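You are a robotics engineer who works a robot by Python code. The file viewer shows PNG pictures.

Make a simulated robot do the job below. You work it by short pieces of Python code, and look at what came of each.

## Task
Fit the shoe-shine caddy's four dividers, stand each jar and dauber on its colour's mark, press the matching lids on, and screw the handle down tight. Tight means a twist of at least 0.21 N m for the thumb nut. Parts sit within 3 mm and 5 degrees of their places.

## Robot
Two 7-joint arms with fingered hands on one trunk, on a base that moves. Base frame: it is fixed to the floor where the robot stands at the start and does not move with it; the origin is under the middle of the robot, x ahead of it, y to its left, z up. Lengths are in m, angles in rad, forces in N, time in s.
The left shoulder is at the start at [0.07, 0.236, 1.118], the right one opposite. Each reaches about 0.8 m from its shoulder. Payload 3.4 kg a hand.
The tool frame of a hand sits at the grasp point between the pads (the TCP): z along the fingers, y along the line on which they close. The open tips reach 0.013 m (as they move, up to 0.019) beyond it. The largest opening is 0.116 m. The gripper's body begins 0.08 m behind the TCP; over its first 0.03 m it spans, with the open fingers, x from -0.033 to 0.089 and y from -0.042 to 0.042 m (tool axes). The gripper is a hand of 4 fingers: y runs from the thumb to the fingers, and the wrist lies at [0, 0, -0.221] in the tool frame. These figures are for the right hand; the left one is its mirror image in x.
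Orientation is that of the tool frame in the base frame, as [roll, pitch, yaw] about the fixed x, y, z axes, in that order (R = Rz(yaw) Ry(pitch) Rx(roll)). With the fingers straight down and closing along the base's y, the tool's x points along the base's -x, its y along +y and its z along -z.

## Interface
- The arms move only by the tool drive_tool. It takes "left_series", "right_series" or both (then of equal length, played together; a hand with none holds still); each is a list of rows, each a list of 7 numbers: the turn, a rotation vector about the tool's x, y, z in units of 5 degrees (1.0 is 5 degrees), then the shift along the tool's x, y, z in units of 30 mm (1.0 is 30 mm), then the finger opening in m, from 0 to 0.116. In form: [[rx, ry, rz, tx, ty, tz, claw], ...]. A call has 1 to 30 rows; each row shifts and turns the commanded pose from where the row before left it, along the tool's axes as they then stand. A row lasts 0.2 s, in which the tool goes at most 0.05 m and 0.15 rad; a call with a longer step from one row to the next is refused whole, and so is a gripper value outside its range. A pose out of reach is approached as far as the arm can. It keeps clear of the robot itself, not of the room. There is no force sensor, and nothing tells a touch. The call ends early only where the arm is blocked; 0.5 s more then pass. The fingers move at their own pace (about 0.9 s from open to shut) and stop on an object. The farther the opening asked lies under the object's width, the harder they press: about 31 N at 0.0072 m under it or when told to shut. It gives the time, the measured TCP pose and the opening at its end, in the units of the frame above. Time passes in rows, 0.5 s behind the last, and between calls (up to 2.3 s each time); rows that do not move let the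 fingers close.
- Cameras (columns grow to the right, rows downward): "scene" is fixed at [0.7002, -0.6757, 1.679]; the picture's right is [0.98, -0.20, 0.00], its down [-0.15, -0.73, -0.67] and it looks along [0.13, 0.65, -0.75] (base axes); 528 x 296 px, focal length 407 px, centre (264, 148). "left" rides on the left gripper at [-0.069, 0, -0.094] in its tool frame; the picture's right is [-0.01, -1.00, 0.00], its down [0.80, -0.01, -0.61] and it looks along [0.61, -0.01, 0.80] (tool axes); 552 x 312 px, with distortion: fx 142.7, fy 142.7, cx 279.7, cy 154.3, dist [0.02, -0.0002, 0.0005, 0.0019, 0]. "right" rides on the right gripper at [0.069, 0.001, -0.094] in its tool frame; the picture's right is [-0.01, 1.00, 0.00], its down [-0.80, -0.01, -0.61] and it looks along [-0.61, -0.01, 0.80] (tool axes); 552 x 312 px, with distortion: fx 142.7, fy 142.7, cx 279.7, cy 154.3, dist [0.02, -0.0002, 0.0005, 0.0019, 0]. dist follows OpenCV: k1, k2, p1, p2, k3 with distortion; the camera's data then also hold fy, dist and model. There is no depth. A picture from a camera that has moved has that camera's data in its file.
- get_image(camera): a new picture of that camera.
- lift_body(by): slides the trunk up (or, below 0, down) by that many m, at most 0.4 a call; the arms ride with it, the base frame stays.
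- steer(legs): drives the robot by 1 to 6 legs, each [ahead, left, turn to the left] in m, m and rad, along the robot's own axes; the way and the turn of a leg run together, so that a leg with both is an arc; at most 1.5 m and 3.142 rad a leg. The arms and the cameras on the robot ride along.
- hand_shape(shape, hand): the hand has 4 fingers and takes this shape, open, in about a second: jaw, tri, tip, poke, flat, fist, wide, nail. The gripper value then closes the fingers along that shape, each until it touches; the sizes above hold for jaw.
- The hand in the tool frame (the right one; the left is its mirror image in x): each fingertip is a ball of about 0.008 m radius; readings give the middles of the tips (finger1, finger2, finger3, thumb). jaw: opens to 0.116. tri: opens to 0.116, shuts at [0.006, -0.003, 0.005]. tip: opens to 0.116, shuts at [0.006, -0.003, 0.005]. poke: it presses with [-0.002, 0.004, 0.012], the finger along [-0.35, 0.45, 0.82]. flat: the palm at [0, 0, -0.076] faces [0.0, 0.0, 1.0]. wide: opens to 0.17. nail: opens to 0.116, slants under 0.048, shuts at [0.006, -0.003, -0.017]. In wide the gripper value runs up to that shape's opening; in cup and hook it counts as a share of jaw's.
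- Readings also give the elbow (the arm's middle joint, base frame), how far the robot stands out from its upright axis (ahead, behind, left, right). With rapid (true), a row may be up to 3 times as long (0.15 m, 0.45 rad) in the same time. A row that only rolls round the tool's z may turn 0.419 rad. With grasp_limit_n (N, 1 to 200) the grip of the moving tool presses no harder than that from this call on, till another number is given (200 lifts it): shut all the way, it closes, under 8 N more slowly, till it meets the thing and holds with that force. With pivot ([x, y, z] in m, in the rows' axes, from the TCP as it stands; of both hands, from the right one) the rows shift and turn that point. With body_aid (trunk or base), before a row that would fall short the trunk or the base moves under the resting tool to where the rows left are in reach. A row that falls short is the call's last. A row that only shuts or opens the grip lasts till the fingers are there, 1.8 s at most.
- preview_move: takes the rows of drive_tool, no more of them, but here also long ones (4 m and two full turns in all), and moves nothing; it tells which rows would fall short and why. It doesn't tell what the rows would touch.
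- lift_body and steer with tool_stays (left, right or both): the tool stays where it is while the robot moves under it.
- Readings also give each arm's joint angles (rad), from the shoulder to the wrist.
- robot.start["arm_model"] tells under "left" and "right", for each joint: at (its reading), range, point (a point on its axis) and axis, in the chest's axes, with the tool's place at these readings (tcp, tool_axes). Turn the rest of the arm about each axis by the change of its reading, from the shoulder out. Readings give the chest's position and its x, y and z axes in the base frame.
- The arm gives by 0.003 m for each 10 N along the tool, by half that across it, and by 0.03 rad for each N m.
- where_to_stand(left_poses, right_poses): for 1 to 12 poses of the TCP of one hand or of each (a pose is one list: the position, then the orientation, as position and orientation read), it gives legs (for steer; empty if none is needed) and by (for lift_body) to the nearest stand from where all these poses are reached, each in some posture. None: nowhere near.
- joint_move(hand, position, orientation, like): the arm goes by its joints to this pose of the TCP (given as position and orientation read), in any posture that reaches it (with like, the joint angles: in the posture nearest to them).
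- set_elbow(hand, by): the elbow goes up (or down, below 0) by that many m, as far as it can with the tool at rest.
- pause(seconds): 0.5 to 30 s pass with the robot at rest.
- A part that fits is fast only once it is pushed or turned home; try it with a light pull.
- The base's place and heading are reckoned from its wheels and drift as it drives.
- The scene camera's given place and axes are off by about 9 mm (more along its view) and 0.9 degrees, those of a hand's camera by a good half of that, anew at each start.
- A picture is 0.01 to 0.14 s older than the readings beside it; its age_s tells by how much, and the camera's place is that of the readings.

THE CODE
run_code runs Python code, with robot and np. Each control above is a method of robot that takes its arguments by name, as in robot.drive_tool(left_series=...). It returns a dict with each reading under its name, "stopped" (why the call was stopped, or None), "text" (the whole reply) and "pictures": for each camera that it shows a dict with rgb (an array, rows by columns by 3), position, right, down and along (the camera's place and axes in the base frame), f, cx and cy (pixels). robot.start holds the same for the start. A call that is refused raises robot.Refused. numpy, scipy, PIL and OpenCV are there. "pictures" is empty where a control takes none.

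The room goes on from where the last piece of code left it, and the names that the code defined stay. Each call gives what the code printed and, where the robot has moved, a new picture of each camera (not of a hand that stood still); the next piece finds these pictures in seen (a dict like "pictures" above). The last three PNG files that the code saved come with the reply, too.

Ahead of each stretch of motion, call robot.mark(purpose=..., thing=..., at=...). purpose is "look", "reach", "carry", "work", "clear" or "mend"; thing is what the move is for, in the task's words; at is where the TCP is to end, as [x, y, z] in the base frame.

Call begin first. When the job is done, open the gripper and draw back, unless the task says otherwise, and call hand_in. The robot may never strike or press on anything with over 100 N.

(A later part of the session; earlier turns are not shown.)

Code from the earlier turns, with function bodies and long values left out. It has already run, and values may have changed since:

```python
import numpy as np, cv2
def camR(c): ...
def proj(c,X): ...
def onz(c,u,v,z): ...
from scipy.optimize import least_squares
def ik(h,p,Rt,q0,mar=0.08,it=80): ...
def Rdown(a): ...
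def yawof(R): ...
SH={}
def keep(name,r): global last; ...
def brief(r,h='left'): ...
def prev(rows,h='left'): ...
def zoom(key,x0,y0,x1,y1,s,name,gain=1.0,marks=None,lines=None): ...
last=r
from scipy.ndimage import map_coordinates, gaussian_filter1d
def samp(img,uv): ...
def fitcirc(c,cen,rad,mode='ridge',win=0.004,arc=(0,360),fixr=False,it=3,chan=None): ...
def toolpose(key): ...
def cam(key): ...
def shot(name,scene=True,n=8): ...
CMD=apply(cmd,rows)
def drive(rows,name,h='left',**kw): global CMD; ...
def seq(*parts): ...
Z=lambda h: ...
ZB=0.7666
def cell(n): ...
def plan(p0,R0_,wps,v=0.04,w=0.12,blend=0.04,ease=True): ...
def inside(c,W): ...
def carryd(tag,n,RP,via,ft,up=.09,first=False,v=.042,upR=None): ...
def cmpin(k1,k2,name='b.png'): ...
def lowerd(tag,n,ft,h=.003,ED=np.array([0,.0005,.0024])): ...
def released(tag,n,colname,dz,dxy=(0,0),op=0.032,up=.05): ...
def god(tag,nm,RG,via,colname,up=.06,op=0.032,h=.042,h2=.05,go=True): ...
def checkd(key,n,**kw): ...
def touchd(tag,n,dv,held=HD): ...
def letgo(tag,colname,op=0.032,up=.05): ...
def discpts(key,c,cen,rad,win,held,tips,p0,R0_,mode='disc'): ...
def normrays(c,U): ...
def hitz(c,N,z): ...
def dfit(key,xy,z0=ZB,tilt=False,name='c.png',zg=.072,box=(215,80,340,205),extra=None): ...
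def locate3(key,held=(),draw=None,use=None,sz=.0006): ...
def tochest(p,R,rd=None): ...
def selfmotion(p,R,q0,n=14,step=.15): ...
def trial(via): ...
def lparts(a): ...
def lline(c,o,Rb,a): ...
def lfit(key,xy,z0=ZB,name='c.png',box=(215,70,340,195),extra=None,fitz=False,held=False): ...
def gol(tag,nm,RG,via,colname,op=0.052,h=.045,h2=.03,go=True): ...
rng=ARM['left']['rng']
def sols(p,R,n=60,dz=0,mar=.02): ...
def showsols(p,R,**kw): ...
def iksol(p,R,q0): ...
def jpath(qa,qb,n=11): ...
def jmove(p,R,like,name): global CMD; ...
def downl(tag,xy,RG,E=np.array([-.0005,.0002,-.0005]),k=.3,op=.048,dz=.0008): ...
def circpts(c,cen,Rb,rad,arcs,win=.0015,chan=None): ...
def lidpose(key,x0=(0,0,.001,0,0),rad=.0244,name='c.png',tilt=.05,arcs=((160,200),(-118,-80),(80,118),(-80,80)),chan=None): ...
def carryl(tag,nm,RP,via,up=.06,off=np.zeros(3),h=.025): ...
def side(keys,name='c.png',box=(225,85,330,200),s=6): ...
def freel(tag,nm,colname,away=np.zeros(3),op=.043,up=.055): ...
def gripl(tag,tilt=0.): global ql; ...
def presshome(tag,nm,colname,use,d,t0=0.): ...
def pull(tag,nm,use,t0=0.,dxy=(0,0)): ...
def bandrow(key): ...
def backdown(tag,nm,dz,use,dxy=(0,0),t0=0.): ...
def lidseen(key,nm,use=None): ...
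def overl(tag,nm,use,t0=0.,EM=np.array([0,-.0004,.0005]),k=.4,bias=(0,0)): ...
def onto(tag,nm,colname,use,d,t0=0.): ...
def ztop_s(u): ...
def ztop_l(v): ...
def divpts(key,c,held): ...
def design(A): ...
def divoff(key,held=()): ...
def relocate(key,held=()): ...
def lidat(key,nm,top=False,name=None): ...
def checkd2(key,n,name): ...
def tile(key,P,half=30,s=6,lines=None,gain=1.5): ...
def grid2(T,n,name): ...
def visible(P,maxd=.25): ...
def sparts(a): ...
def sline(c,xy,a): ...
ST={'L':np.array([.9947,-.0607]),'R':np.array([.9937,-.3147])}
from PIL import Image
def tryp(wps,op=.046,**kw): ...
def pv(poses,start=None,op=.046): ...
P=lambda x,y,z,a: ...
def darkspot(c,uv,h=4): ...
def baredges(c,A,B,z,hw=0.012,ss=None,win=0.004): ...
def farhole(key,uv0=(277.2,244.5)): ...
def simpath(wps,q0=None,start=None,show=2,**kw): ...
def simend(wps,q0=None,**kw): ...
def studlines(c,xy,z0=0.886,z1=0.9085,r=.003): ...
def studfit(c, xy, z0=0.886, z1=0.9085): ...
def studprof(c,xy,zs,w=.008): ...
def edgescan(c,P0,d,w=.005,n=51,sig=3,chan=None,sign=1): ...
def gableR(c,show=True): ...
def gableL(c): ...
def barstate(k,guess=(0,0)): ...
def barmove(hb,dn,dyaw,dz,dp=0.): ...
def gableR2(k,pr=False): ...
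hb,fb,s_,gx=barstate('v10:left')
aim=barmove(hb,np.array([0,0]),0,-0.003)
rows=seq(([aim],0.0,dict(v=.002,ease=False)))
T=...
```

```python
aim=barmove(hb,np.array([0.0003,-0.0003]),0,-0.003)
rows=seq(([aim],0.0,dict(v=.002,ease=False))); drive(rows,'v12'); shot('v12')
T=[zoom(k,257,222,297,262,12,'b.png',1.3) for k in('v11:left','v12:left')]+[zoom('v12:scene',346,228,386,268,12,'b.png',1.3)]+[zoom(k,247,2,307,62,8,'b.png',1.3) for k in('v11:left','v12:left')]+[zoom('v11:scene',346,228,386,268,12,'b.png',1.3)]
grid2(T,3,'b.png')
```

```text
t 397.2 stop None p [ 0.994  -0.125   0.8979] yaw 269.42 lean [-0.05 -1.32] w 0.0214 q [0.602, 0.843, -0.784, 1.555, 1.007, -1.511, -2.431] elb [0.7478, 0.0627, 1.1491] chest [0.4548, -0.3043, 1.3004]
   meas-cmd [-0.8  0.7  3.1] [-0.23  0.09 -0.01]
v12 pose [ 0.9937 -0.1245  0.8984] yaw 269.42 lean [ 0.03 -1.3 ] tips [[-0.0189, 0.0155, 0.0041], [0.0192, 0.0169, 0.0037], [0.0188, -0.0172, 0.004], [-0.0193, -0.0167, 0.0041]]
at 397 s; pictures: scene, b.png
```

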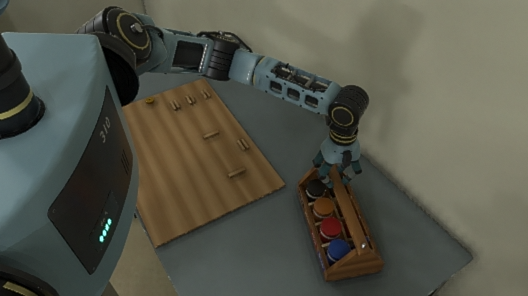

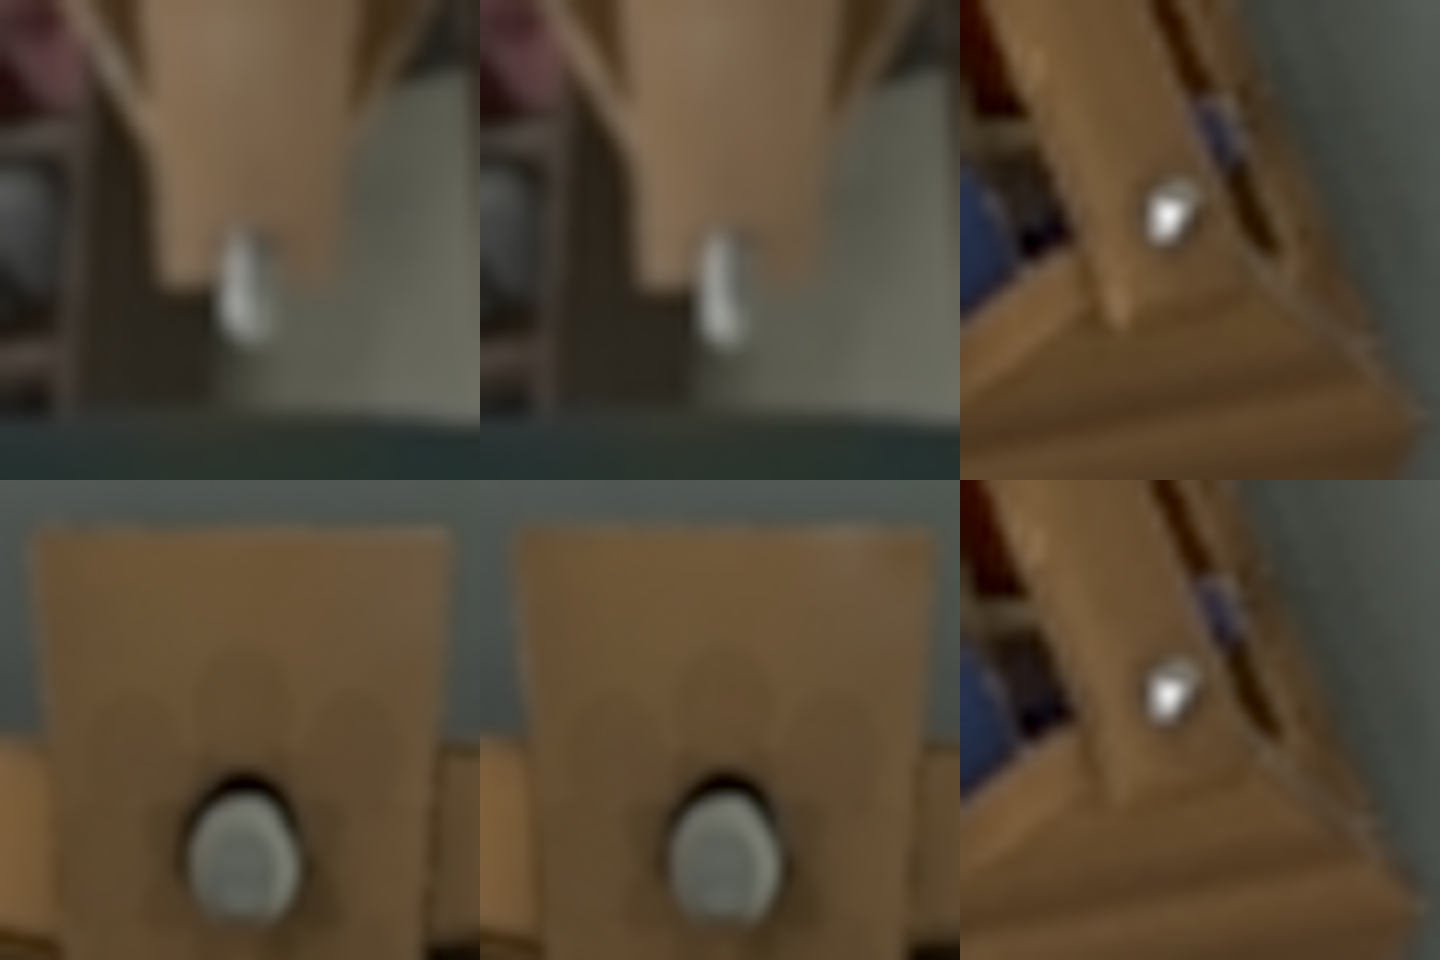

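```python
sh={}
for k,v in SH.items():
    rd=v.get('read')
    if rd and k.endswith('left'): sh.setdefault(rd.get('left_shape'),[]).append((k,rd['left_gripper_width'],rd['left_fingertips']))
for s,v in sh.items():
    print(s,len(v))
    if s!='jaw':
        for x in v[:14]: print('  ',x)
N1=np.array([0.4907,0.062,0.781]); N2=np.array([0.5432,0.3865,0.781])
best=[]
for k in SH:
    if not k.endswith('left') or 'read' not in SH[k]: continue
    try: c=cam(k)
    except Exception: continue
    for nm,N in(('1',N1),('2',N2)):
        q=(N-c['position'])@camR(c)
        if q[2]<=0.02: continue
        uv=proj(c,N)[0]
        if 10<uv[0]<542 and 10<uv[1]<240: best.append((round(q[2],3),k,nm,np.round(uv)))
best.sort(key=lambda x:x[0]); print(best[:16])
T=[tile(k,N1 if nm=='1' else N2,24,7,None,1.3) for d,k,nm,uv in best[:16]]; grid2(T,4,'a.png')
```

```text
jaw 175
[(np.float64(0.022), 's2:left', '1', array([157.,  83.])), (np.float64(0.022), 's3:left', '1', array([111.,  60.])), (np.float64(0.084), 'c1:left', '2', array([60., 52.])), (np.float64(0.086), 'c2:left', '2', array([73., 52.])), (np.float64(0.087), 'd2:left', '2', array([167.,  56.])), (np.float64(0.087), 'd3:left', '2', array([170.,  53.])), (np.float64(0.106), 'h2:left', '2', array([214.,  36.])), (np.float64(0.106), 'h3:left', '2', array([214.,  36.])), (np.float64(0.106), 'h3b:left', '2', array([214.,  36.])), (np.float64(0.126), 'k2:left', '2', array([244.,  56.])), (np.float64(0.127), 'r2:left', '1', array([ 53., 171.])), (np.float64(0.127), 'r3:left', '1', array([ 53., 172.])), (np.float64(0.128), 'k3:left', '2', array([244.,  56.])), (np.float64(0.134), 'd1:left', '2', array([209.,  48.])), (np.float64(0.141), 'n2:left', '2', array([148.,  84.])), (np.float64(0.141), 'n3:left', '2', array([146.,  84.]))]
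at 397 s; pictures: a.png
```

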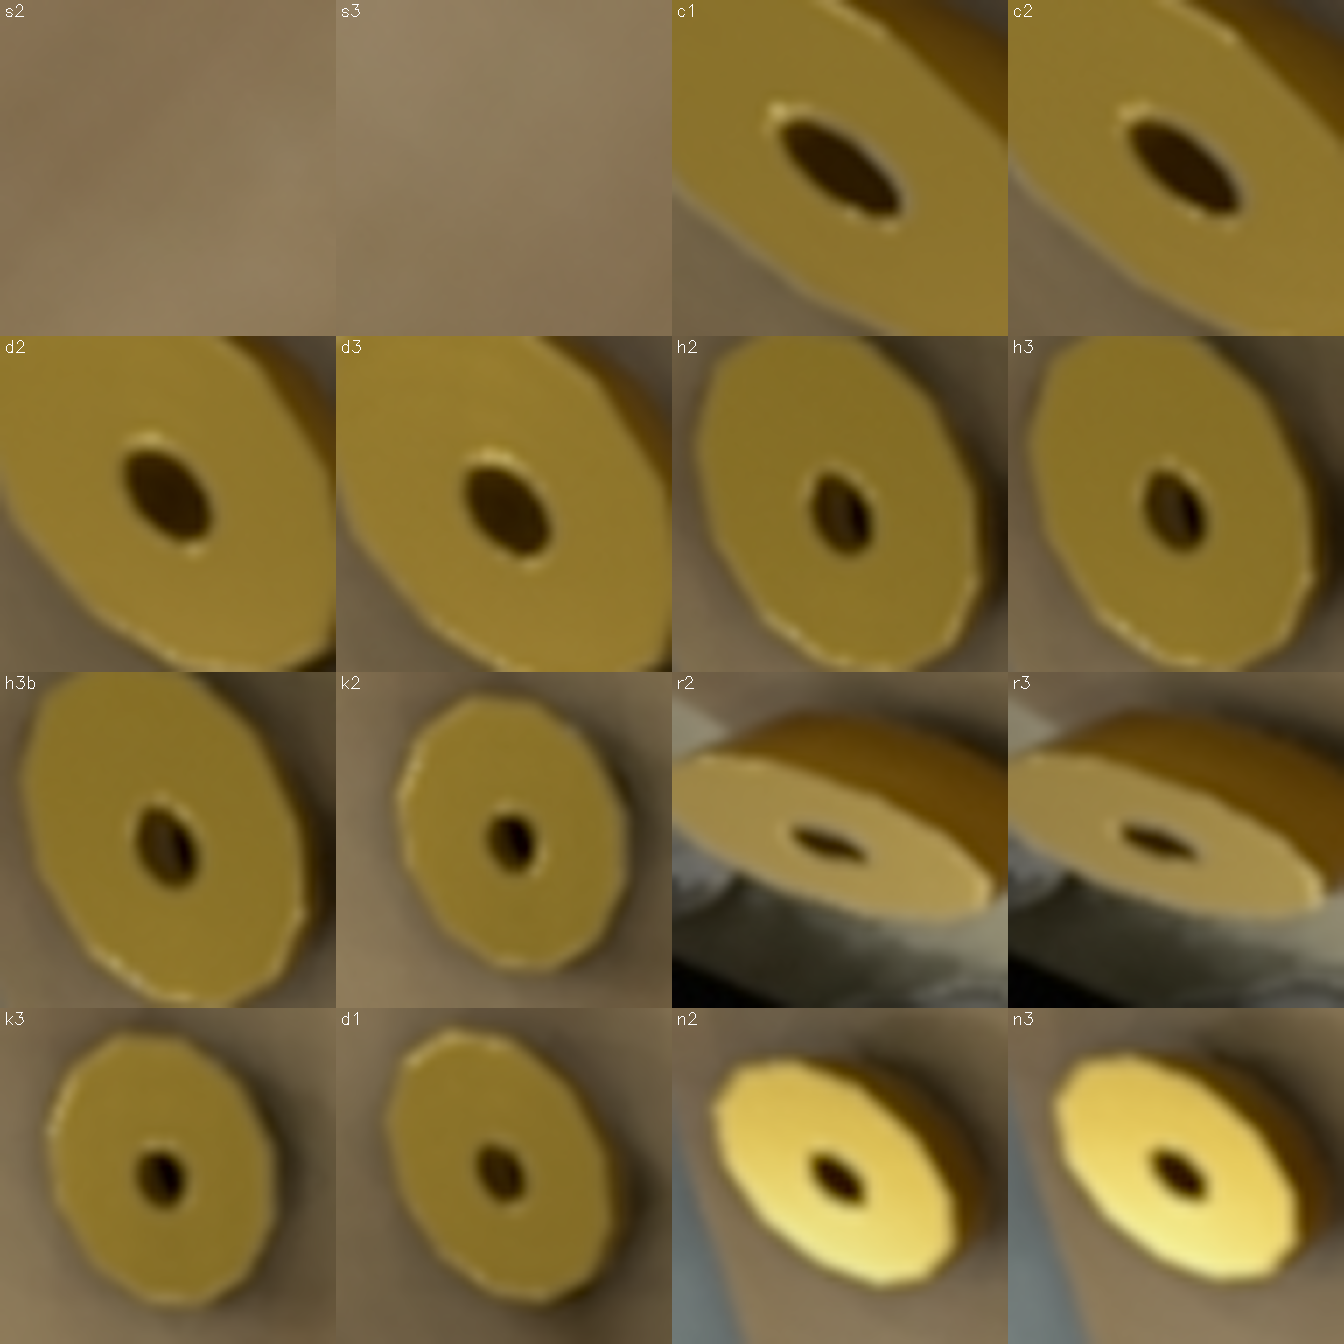

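```python
def nutedge(c,cen,rad,win=.003,step=4):
    th=np.radians(np.arange(0,360,step)); rr=rad+np.linspace(-win,win,41); D=np.stack([np.cos(th),np.sin(th),0*th],1)
    G=np.array(cen)+D[:,None]*rr[None,:,None]; uv=proj(c,G.reshape(-1,3)).reshape(len(th),41,2); V=samp(c['rgb'],uv)
    g=gaussian_filter1d(V,2.5,axis=1,order=1,mode='nearest'); s=-(g@np.array([.5,.6,-.3])); j=s[:,1:-1].argmax(1)+1; i=np.arange(len(th))
    den=np.minimum(s[i,j-1]-2*s[i,j]+s[i,j+1],-1e-9); off=(0.5*(s[i,j-1]-s[i,j+1])/den).clip(-1,1); good=(j>1)&(j<39)&(s[i,j]>0.8)
    return (uv[i,j]+off[:,None]*(uv[i,j+1]-uv[i,j-1])/2)[good]
def polyres(Q,cen,Rr,ph):
    d=Q[:,:2]-cen[:2]; a=np.arctan2(d[:,1],d[:,0])-ph; a=(a%(np.pi/6))-np.pi/12
    return np.linalg.norm(d,axis=1)*np.cos(a)-Rr*np.cos(np.pi/12)
def nutfit(c,cen,rad=.017,fixr=False,mask=None):
    cen=np.array(cen,float)
    for it in range(3):
        U=nutedge(c,cen,rad*.985,win=.003 if it==0 else .002); Q=np.array([onz(c,u,v,cen[2]) for u,v in U])
        if mask is not None: Q=Q[mask(Q-cen)]
        o=min((least_squares(lambda x:polyres(Q,x,rad if fixr else x[2],x[3]),[cen[0],cen[1],rad,ph],loss='cauchy',f_scale=.00015,x_scale=[.001,.001,.001,.1]) for ph in np.radians([0,10,20])),key=lambda o:o.cost)
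        cen[:2]=o.x[:2]; rad=rad if fixr else o.x[2]
    return cen,rad,np.degrees(o.x[3])%30,np.median(np.abs(o.fun)),len(Q)
def poly3(c,cen,rad,ph): a=np.radians(ph+np.arange(13)*30); return proj(c,np.array(cen)+rad*np.stack([np.cos(a),np.sin(a),0*a],1))
T=[]
for k,N in[('c1:left',N2),('d2:left',N2),('h2:left',N2),('k2:left',N2),('n2:left',N2),('r2:left',N1)]:
    c=cam(k); f=nutfit(c,N); h=fitcirc(c,f[0],.0035,mode='edge',win=.002,chan=[1,1,0]); print(k,np.round(f[0],4),np.round(f[1:],5),'hole',np.round(h[0][:2]-f[0][:2],4),round(h[1],4),'cam',np.round(c['position'],3))
    T.append(tile(k,f[0],45,5,[poly3(c,f[0],f[1],f[2]),poly3(c,np.r_[f[0][:2],ZB],f[1],f[2])],1.3))
grid2(T,3,'a.png')
```

```text
c1:left [0.5429 0.3863 0.781 ] [ 0.0142 26.9598  0.0001 90.    ] hole [-0.      0.0001] 0.0031 cam [0.658 0.432 0.885]
d2:left [0.543  0.3872 0.781 ] [ 0.0142 26.9339  0.0001 90.    ] hole [-0.0001  0.    ] 0.0032 cam [0.604 0.415 0.886]
h2:left [0.5426 0.3866 0.781 ] [ 0.0142 27.2006  0.0001 90.    ] hole [-0.      0.0002] 0.003 cam [0.554 0.341 0.918]
k2:left [0.5436 0.3863 0.781 ] [ 0.0142 26.8093  0.0001 90.    ] hole [-0.0003 -0.0001] 0.0028 cam [0.575 0.388 0.934]
n2:left [0.543  0.3869 0.781 ] [ 0.014  26.9108  0.0001 90.    ] hole [-0.0002  0.0002] 0.003 cam [0.642 0.303 0.936]
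r2:left [0.4893 0.0621 0.781 ] [ 0.0144  6.5316  0.0002 90.    ] hole [-0.0001 -0.0001] 0.003 cam [0.674 0.169 0.875]
at 397 s; pictures: a.png
```

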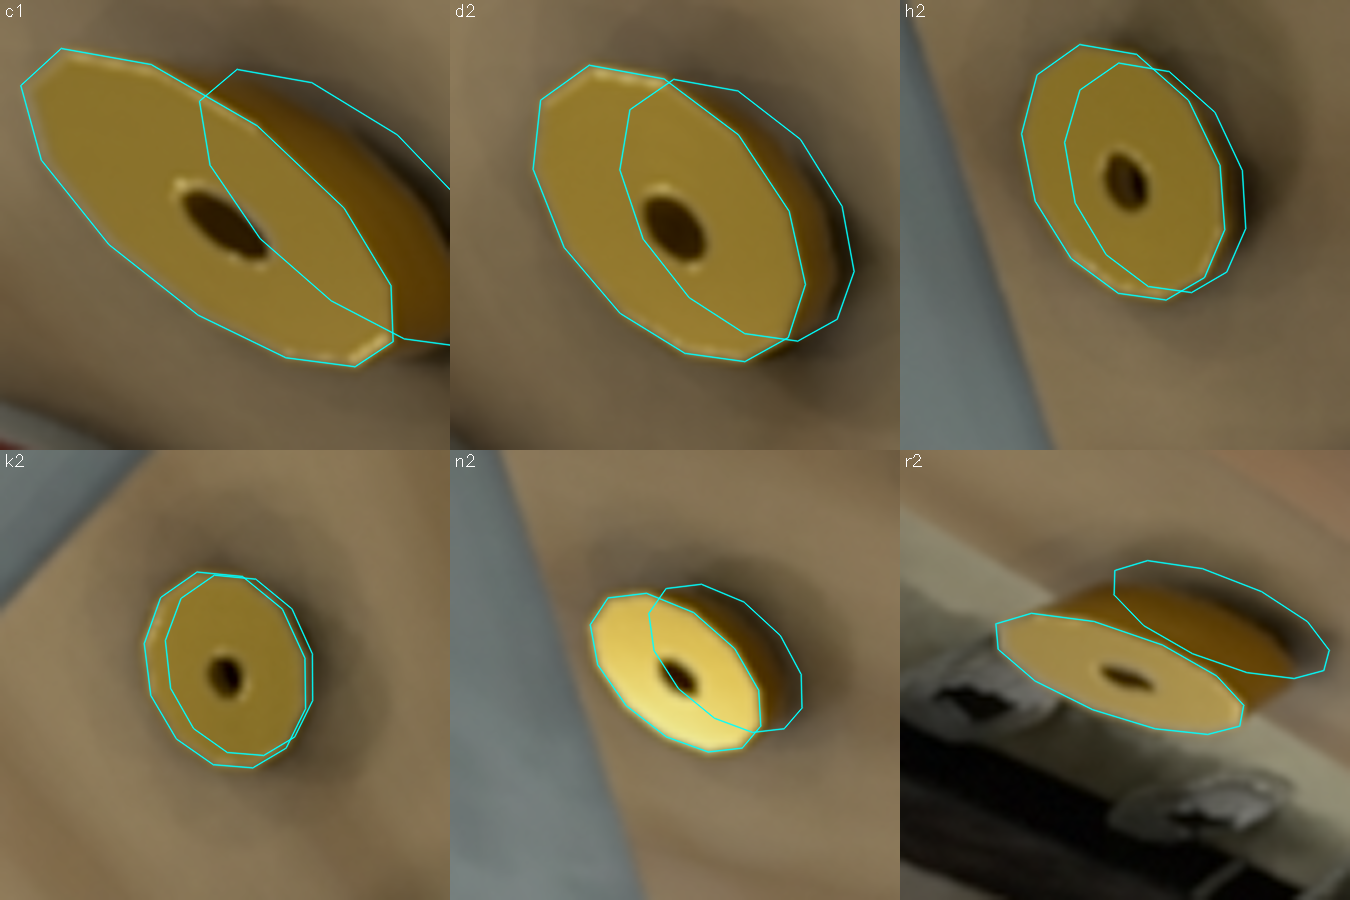

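```python
N1=np.array([0.4900,0.0621,0.781]); N2=np.array([0.5431,0.3866,0.781])
def bestsols(p,R,dz,n=80,top=3):
    S=sols(p,R,n=n,dz=dz); S=[s for s in S]
    f=lambda q:np.min(np.minimum(q-rng[:,0],rng[:,1]-q)[:6])
    S.sort(key=lambda s:-f(s[0])); return [(np.round(q,2),np.round(e,2),round(f(q),2)) for q,e,m in S[:top]]
for dz in(0,-.05,-.09):
    print('trunk',dz)
    for nm,p_ in(('n1',N1),('n2',N2),('L',np.r_[ST['L'],.91]),('R',np.r_[ST['R'],.91])):
        for s in bestsols(p_,Rdown(70),dz,top=2): print('  ',nm,*s)
```

```text
trunk 0
   n1 [ 2.36  1.67  1.98  2.06 -0.63 -0.67  1.95] [0.61 0.18 1.26] 0.45
   n1 [ 0.12  1.47 -2.1   2.06  2.49  0.71 -1.1 ] [0.63 0.17 1.25] 0.37
   n2 [-0.29  1.29 -1.87  0.67  0.88  0.79  0.86] [0.6  0.17 1.2 ] 0.64
   n2 [-0.48  1.29 -1.54  0.67  0.69  0.75  0.91] [0.59 0.17 1.21] 0.64
   L [ 1.22  1.12 -1.64  1.56  1.41 -1.19  0.37] [0.77 0.1  1.25] 0.82
   L [ 1.34  1.11 -1.79  1.56  1.46 -1.14  0.38] [0.77 0.1  1.26] 0.77
   R [ 1.35  0.41 -1.78  1.25 -1.68  1.22 -2.37] [ 0.84 -0.07  1.24] 0.78
   R [ 1.46  0.38 -1.96  1.25 -1.53  1.13 -2.37] [ 0.85 -0.08  1.26] 0.61
trunk -0.05
   n1 [ 2.68  1.5   1.58  2.24  2.43  0.74 -1.1 ] [0.64 0.18 1.24] 0.27
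   n1 [-0.62  1.64 -1.41  2.24  2.42  0.74 -1.09] [0.64 0.18 1.24] 0.27
   n2 [-0.42  1.51 -1.71  0.95  0.87  0.76  0.76] [0.62 0.18 1.21] 0.73
   n2 [-0.3   1.5  -1.84  0.95 -2.25 -0.76 -2.38] [0.62 0.18 1.21] 0.61
   L [ 1.47  1.17 -1.81  1.65 -1.64  1.24 -2.75] [0.76 0.11 1.23] 0.76
   L [ 1.39  1.17 -1.71  1.64  1.48 -1.27  0.39] [0.76 0.11 1.22] 0.73
   R [ 1.42  0.46 -1.73  1.34 -1.65  1.32 -2.34] [ 0.85 -0.06  1.21] 0.68
   R [ 1.58  0.42 -1.97  1.34  1.67 -1.19  0.8 ] [ 0.85 -0.07  1.24] 0.6
trunk -0.09
   n1 [ 2.7   1.37  1.49  2.37  2.34  0.76 -1.05] [0.65 0.17 1.24] 0.15
   n1 [ 0.03  1.8  -2.09  2.37  2.36  0.69 -1.15] [0.63 0.18 1.25] 0.15
   n2 [-0.41  1.64 -1.76  1.1  -2.22 -0.79 -2.44] [0.64 0.18 1.2 ] 0.64
   n2 [2.38 1.5  1.7  1.1  0.97 0.8  0.69] [0.64 0.18 1.2 ] 0.59
   L [ 1.65  1.19 -1.91  1.69  1.57 -1.31  0.39] [0.76 0.12 1.21] 0.66
   L [ 1.25  1.21 -1.42  1.69  1.44 -1.44  0.38] [0.75 0.12 1.18] 0.57
   R [ 1.6   0.47 -1.87  1.39  1.65 -1.3   0.81] [ 0.85 -0.06  1.21] 0.7
   R [ 1.54  0.48 -1.77  1.39  1.58 -1.36  0.81] [ 0.85 -0.05  1.2 ] 0.65
at 397 s; pictures: none, as the robot has not moved
```

```python
def simfull(wps,q0=None,start=None):
    q=np.array(last['left_joint angles'] if q0 is None else q0); c=start or CMD; out=[]; mx=0; step=0
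    for w in wps:
        for p,R in plan(*c,[w],v=.02,w=.08,ease=False):
            pc,Rc,C=tochest(p,R); qn,e,pts=ik('left',pc,Rc,q,mar=.02); step=max(step,np.abs(qn-q).max()); q=qn; mx=max(mx,e)
        c=w; print('   ',np.round(w[0],2),'%.0f'%yawof(w[1]),np.round(q,2),'e %.4f step %.2f'%(mx,step))
    return q
up=(CMD[0]+Z(.04),Rdown(270))
trip=[up,P(0.80,0.02,0.90,295),P(0.62,0.30,0.86,335),P(.5431,.3866,.82,350),P(.5431,.3866,.781,350),P(.5431,.3866,.82,350),P(.68,.15,.83,410),P(.80,-.02,.85,470),P(.88,-.06,.94,510),P(.9947,-.0607,.94,550),P(.9947,-.0607,.912,550),P(.9947,-.0607,.912,400),P(.9947,-.0607,.912,255)]
simfull(trip); pv(trip)
trip=[up,P(0.80,-0.03,0.86,310),P(0.62,0.05,0.83,360),P(.49,.062,.82,400),P(.49,.062,.781,400),P(.49,.062,.82,400),P(.62,.04,.82,430),P(.78,-.05,.83,480),P(.88,-.06,.94,510),P(.9947,-.0607,.94,550),P(.9947,-.0607,.912,550),P(.9947,-.0607,.912,400),P(.9947,-.0607,.912,255)]
simfull(trip); pv(trip)
```

```text
[ 0.99 -0.13  0.93] 270 [ 0.66  0.85 -0.77  1.6   1.02 -1.61 -2.39] e 0.0000 step 0.05
    [0.8  0.02 0.9 ] 295 [-0.02  1.84 -0.83  2.23  1.21 -0.75 -1.76] e 0.0000 step 0.10
    [0.62 0.3  0.86] 335 [ 0.85  2.03 -2.22  1.56  2.45 -0.39 -2.96] e 0.0001 step 0.22
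    [0.54 0.39 0.82] 350 [ 1.86  2.3  -2.55  0.9   1.93 -0.87 -2.93] e 0.0048 step 0.36
    [0.54 0.39 0.78] 350 [ 2.14  2.35 -2.55  0.71  1.71 -0.92 -2.98] e 0.0048 step 0.36
    [0.54 0.39 0.82] 350 [ 1.93  2.37 -2.43  0.9   1.74 -0.95 -2.9 ] e 0.0048 step 0.36
    [0.68 0.15 0.83] 50 [ 1.68  2.35 -2.49  2.    1.05 -0.87 -0.57] e 0.0048 step 0.36
    [ 0.8  -0.02  0.85] 110 [ 1.67  1.51 -2.54  2.14  1.   -0.87  1.44] e 0.0048 step 0.36
    [ 0.88 -0.06  0.94] 150 [ 1.84  1.4  -2.34  2.11  1.34 -1.12  2.04] e 0.0048 step 0.36
    [ 0.99 -0.06  0.94] 190 [ 1.75  1.08 -2.24  1.61  1.64 -1.06  2.48] e 0.0048 step 0.36
    [ 0.99 -0.06  0.91] 190 [ 1.68  1.03 -2.25  1.56  1.64 -0.98  2.48] e 0.0048 step 0.36
    [ 0.99 -0.06  0.91] 40 [ 1.65  1.05 -2.21  1.56  1.62 -1.   -0.14] e 0.0048 step 0.36
    [ 0.99 -0.06  0.91] 255 [ 1.63  1.05 -2.18  1.56  1.61 -1.01 -2.67] e 0.0048 step 0.36
13 every row is in reach
    [ 0.99 -0.13  0.93] 270 [ 0.66  0.85 -0.77  1.6   1.02 -1.61 -2.39] e 0.0000 step 0.05
    [ 0.8  -0.03  0.86] 310 [-0.11  1.52 -0.7   2.18  0.98 -0.97 -1.38] e 0.0000 step 0.10
    [0.62 0.05 0.83] 360 [-0.18  1.78 -1.38  2.3   0.01 -0.52  0.28] e 0.0000 step 0.17
    [0.49 0.06 0.82] 40 [-0.19  1.61 -1.82  2.2  -0.69 -0.72  1.49] e 0.0000 step 0.17
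    [0.49 0.06 0.78] 40 [-0.17  1.48 -1.8   2.06 -0.64 -0.7   1.49] e 0.0000 step 0.17
    [0.49 0.06 0.82] 40 [-0.19  1.61 -1.82  2.2  -0.69 -0.72  1.49] e 0.0000 step 0.17
    [0.62 0.04 0.82] 70 [-0.01  1.72 -1.53  2.28  0.07 -0.56  1.42] e 0.0000 step 0.17
    [ 0.78 -0.05  0.83] 120 [ 0.28  1.43 -1.19  2.16  0.84 -0.96  1.7 ] e 0.0000 step 0.17
    [ 0.88 -0.06  0.94] 150 [ 0.53  1.42 -0.95  2.11  1.24 -1.29  1.98] e 0.0000 step 0.17
    [ 0.99 -0.06  0.94] 190 [ 0.71  1.07 -0.89  1.61  1.19 -1.48  2.41] e 0.0000 step 0.17
    [ 0.99 -0.06  0.91] 190 [ 0.68  1.04 -0.91  1.56  1.16 -1.42  2.4 ] e 0.0000 step 0.17
    [ 0.99 -0.06  0.91] 40 [ 0.82  1.08 -1.1   1.56  1.24 -1.36 -0.19] e 0.0000 step 0.17
    [ 0.99 -0.06  0.91] 255 [ 0.93  1.1  -1.25  1.56  1.29 -1.31 -2.71] e 0.0000 step 0.17
13 every row is in reach
at 397 s; pictures: scene
```

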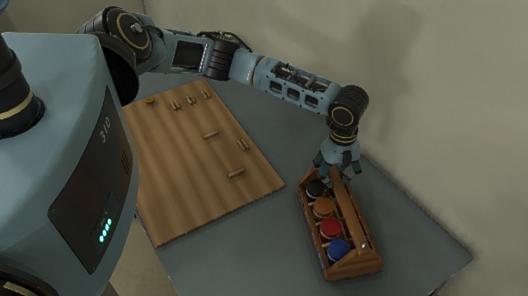

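```python
robot.mark(purpose='clear',thing='handle',at=[0.994,-0.125,0.935])
rows=seq(([(CMD[0]+Z(.003),CMD[1])],0.02,dict(v=.01)),('grip',.046),([(CMD[0]+Z(.022),CMD[1])],.046,dict(v=.012,ease=False)))
drive(rows,'w0',grasp_limit_n=20); shot('w0')
T=[zoom('w0:left',207,2,347,262,4,'b.png',1.3)]
Image.fromarray(np.clip(SH['w0:left']['rgb'],0,255).astype(np.uint8)).resize((1656,936),Image.BICUBIC).save('l.png')
```

```text
t 399.4 stop None p [ 0.9936 -0.1255  0.9183] yaw 269.42 lean [ 0.08 -1.43] w 0.0468 q [0.618, 0.867, -0.766, 1.606, 1.031, -1.557, -2.41] elb [0.7504, 0.0675, 1.1575] chest [0.4558, -0.3043, 1.299]
   meas-cmd [-1.2  0.2  1.5] [-0.35 -0.03 -0.01]
w0 pose [ 0.9935 -0.1257  0.9184] yaw 269.40 lean [ 0.05 -1.42] tips [[-0.0189, 0.0307, 0.0034], [0.0189, 0.0309, 0.005], [0.019, -0.0312, 0.0034], [-0.0189, -0.0314, 0.0038]]
at 399 s; pictures: scene, left, b.png, l.png
```

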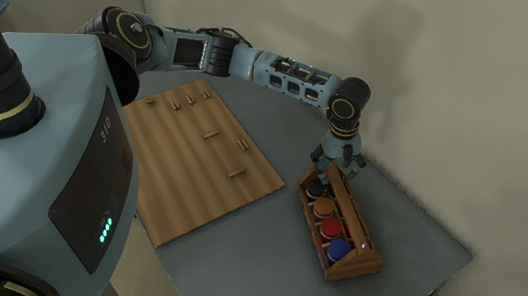

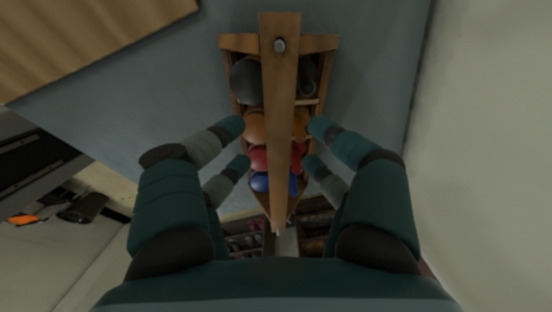

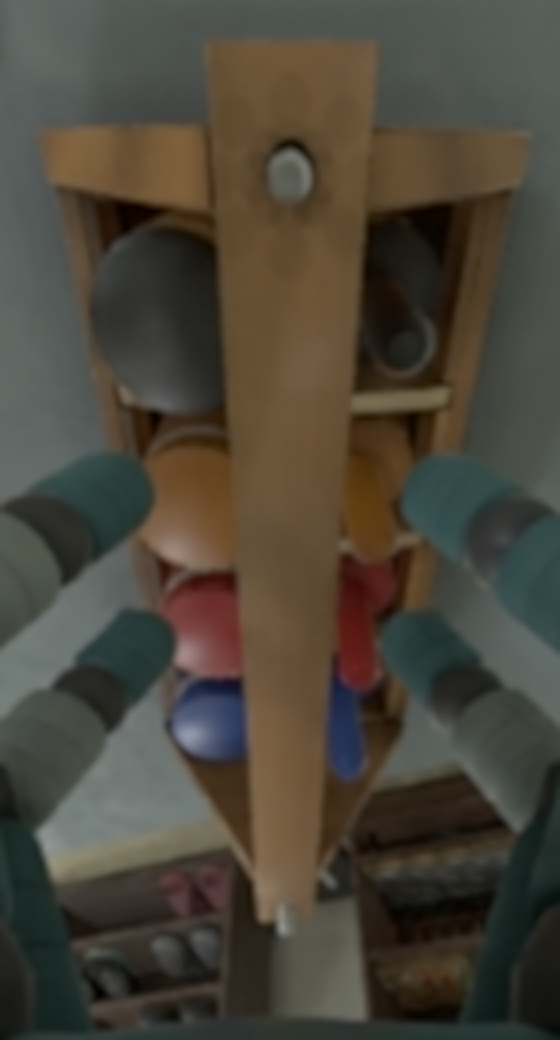

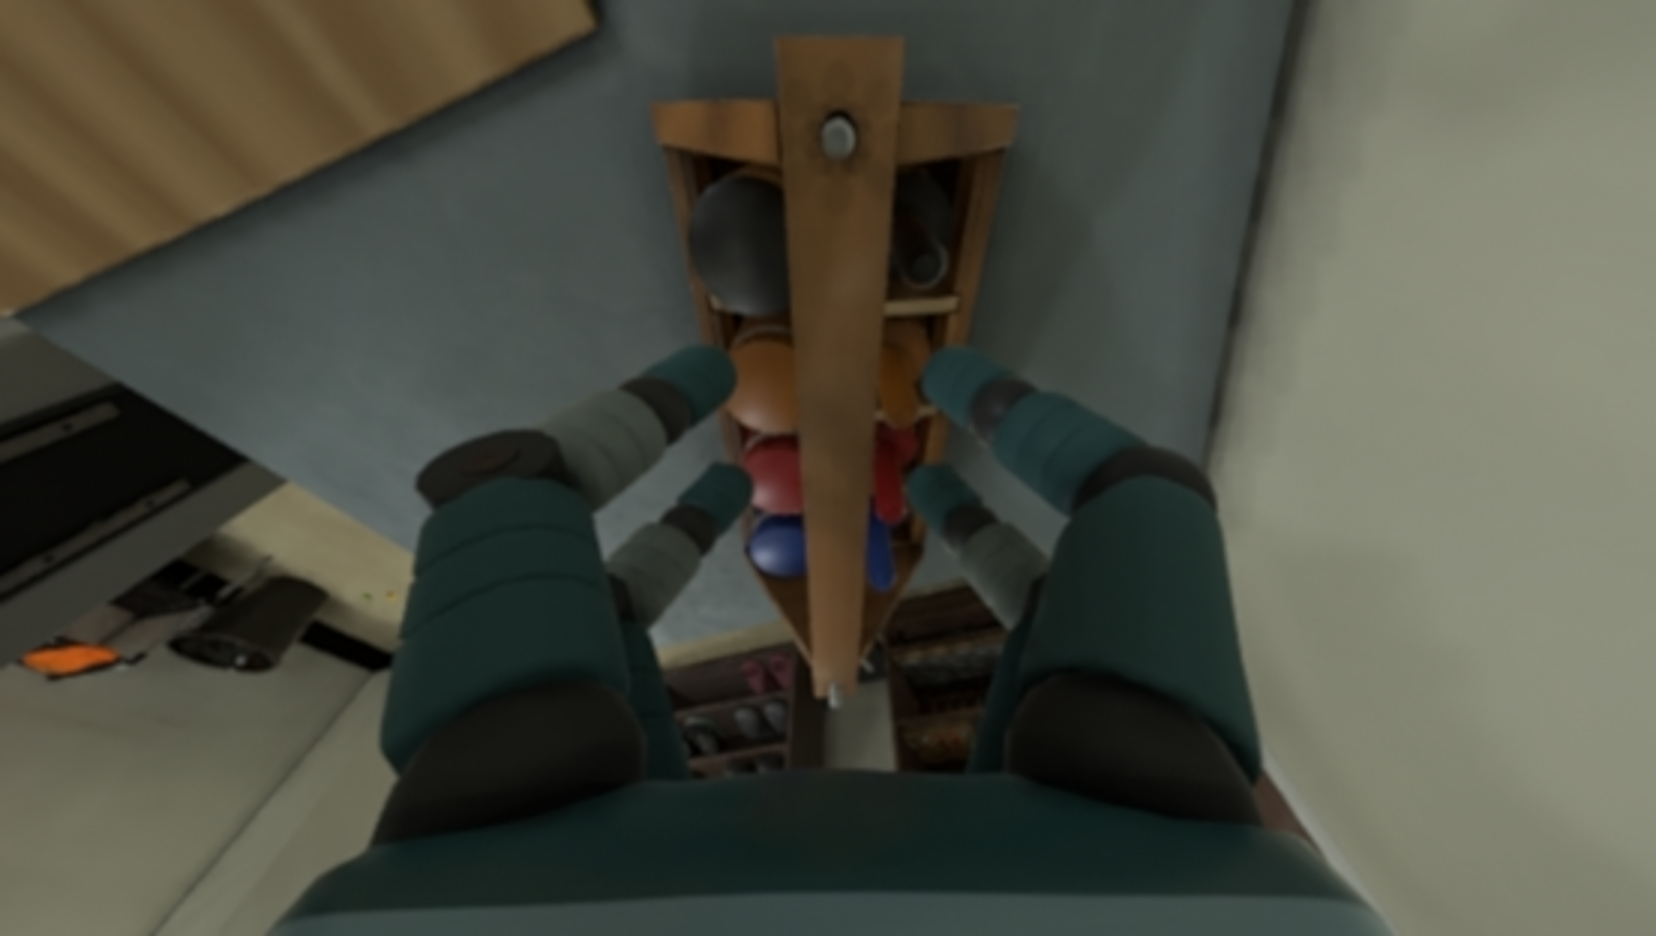

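```python
robot.mark(purpose='reach',thing='thumb nut',at=[0.49,0.062,0.782])
wps=[P(0.91,-0.095,0.935,290),P(0.80,-0.03,0.86,322),P(0.62,0.05,0.835,372),P(.49,.062,.835,411.5)]
rows=seq((wps,.046,dict(v=.045,w=.145,blend=.06))); print(len(rows)); r=prev(rows)
if 'every row' in r['text']:
    drive(rows,'w1')
    r=robot.hand_shape(shape='tri',hand='left'); keep('w2',r); brief(r); print(r['left_fingertips'],r['left_shape']); shot('w2')
    Image.fromarray(np.clip(SH['w2:left']['rgb'],0,255).astype(np.uint8)).resize((1656,936),Image.BICUBIC).save('l.png')
```

```text
21
preview: every row is in reach
left fingertips at the last pose, as now bent (base frame): [[0.502, 0.028, 0.832], [0.526, 0.057, 0.831], [0.477, 0.096, 0.832], [0.454, 0.066, 0.832]]
t 404.1 stop None p [0.4915 0.0614 0.836 ] yaw 51.51 lean [ 0.08 -0.14] w 0.0468 q [-0.087, 1.665, -1.939, 2.253, -0.737, -0.717, 1.703] elb [0.6379, 0.1772, 1.3011] chest [0.4534, -0.3045, 1.3]
   meas-cmd [ 1.5 -0.6  1. ] [-0.14 -0.08  0.01]
t 405.0 stop None p [0.4916 0.0614 0.8359] yaw 51.39 lean [ 0.08 -0.14] w 0.1138 q [-0.087, 1.665, -1.937, 2.253, -0.735, -0.717, 1.702] elb [0.6379, 0.1772, 1.3011] chest [0.4534, -0.3045, 1.3]
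[[-0.0189, 0.0651, 0.0045], [0.0181, 0.0647, 0.0047], [0.0196, -0.0653, 0.0052], [-0.0183, -0.0647, 0.0046]] tri
w2 pose [0.4919 0.0617 0.8359] yaw 51.33 lean [ 0.1  -0.15] tips [[-0.0189, 0.0651, 0.0045], [0.0181, 0.0647, 0.0047], [0.0196, -0.0653, 0.0052], [-0.0183, -0.0647, 0.0046]]
at 405 s; pictures: scene, left, l.png
```

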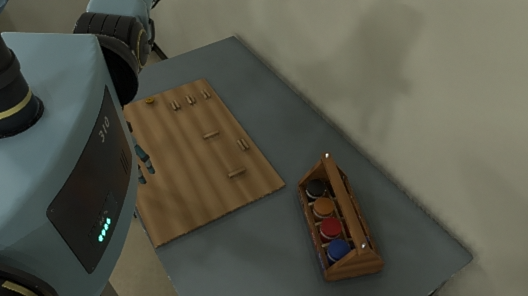

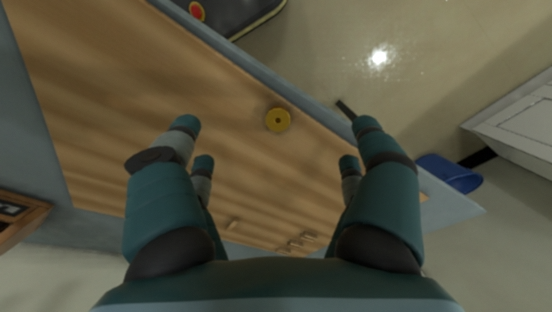

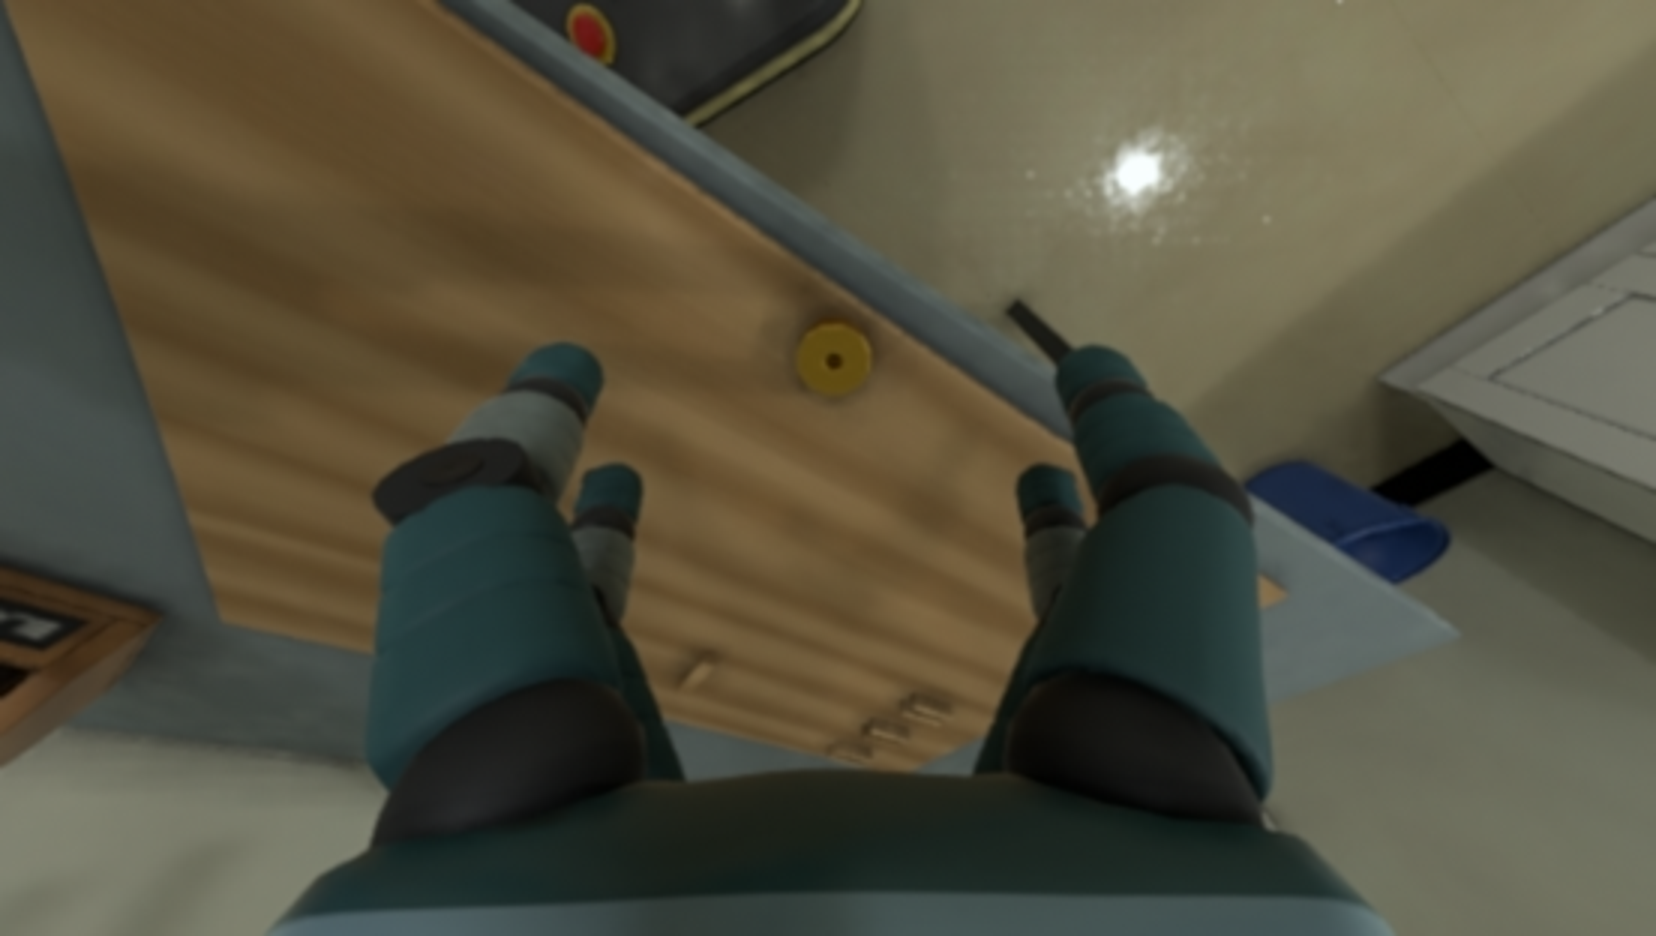

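```python
k='w2:left'; c=cam(k); f=nutfit(c,N1,.0142); print(f)
rows=seq(([(np.r_[CMD[0][:2]+[-.001,0],.808],CMD[1])],[.09,.07,.055,.04],dict(v=.009)),('grip',.04))
drive(rows,'w3'); shot('w3'); k='w3:left'; c=cam(k); p,R=toolpose(k); f=nutfit(c,N1,.0142); print(f,R.T@(f[0]-p))
Image.fromarray(np.clip(SH['w3:left']['rgb'],0,255).astype(np.uint8)).resize((1656,936),Image.BICUBIC).save('l.png')
```

```text
(array([0.4911, 0.0622, 0.781 ]), np.float64(0.014125321789039504), np.float64(7.176542119213621), np.float64(9.771136081518361e-05), 49)
t 406.7 stop None p [0.488  0.0624 0.8091] yaw 51.39 lean [ 0.08 -0.14] w 0.0357 q [-0.082, 1.573, -1.927, 2.162, -0.707, -0.717, 1.712] elb [0.6342, 0.1767, 1.2728] chest [0.4534, -0.3045, 1.3]
   meas-cmd [-1.   0.4  1.1] [-0.14 -0.08 -0.11]
w3 pose [0.4889 0.0624 0.8094] yaw 51.40 lean [ 0.05 -0.18] tips [[-0.0191, 0.0234, 0.0044], [0.0198, 0.024, 0.0039], [0.0188, -0.0241, 0.0036], [-0.02, -0.0242, 0.0033]]
(array([0.4901, 0.0622, 0.781 ]), np.float64(0.014142248213975396), np.float64(10.433211081245712), np.float64(0.0001265817665895945), 49) [0.0007 0.001  0.0285]
at 407 s; pictures: scene, left, l.png
```

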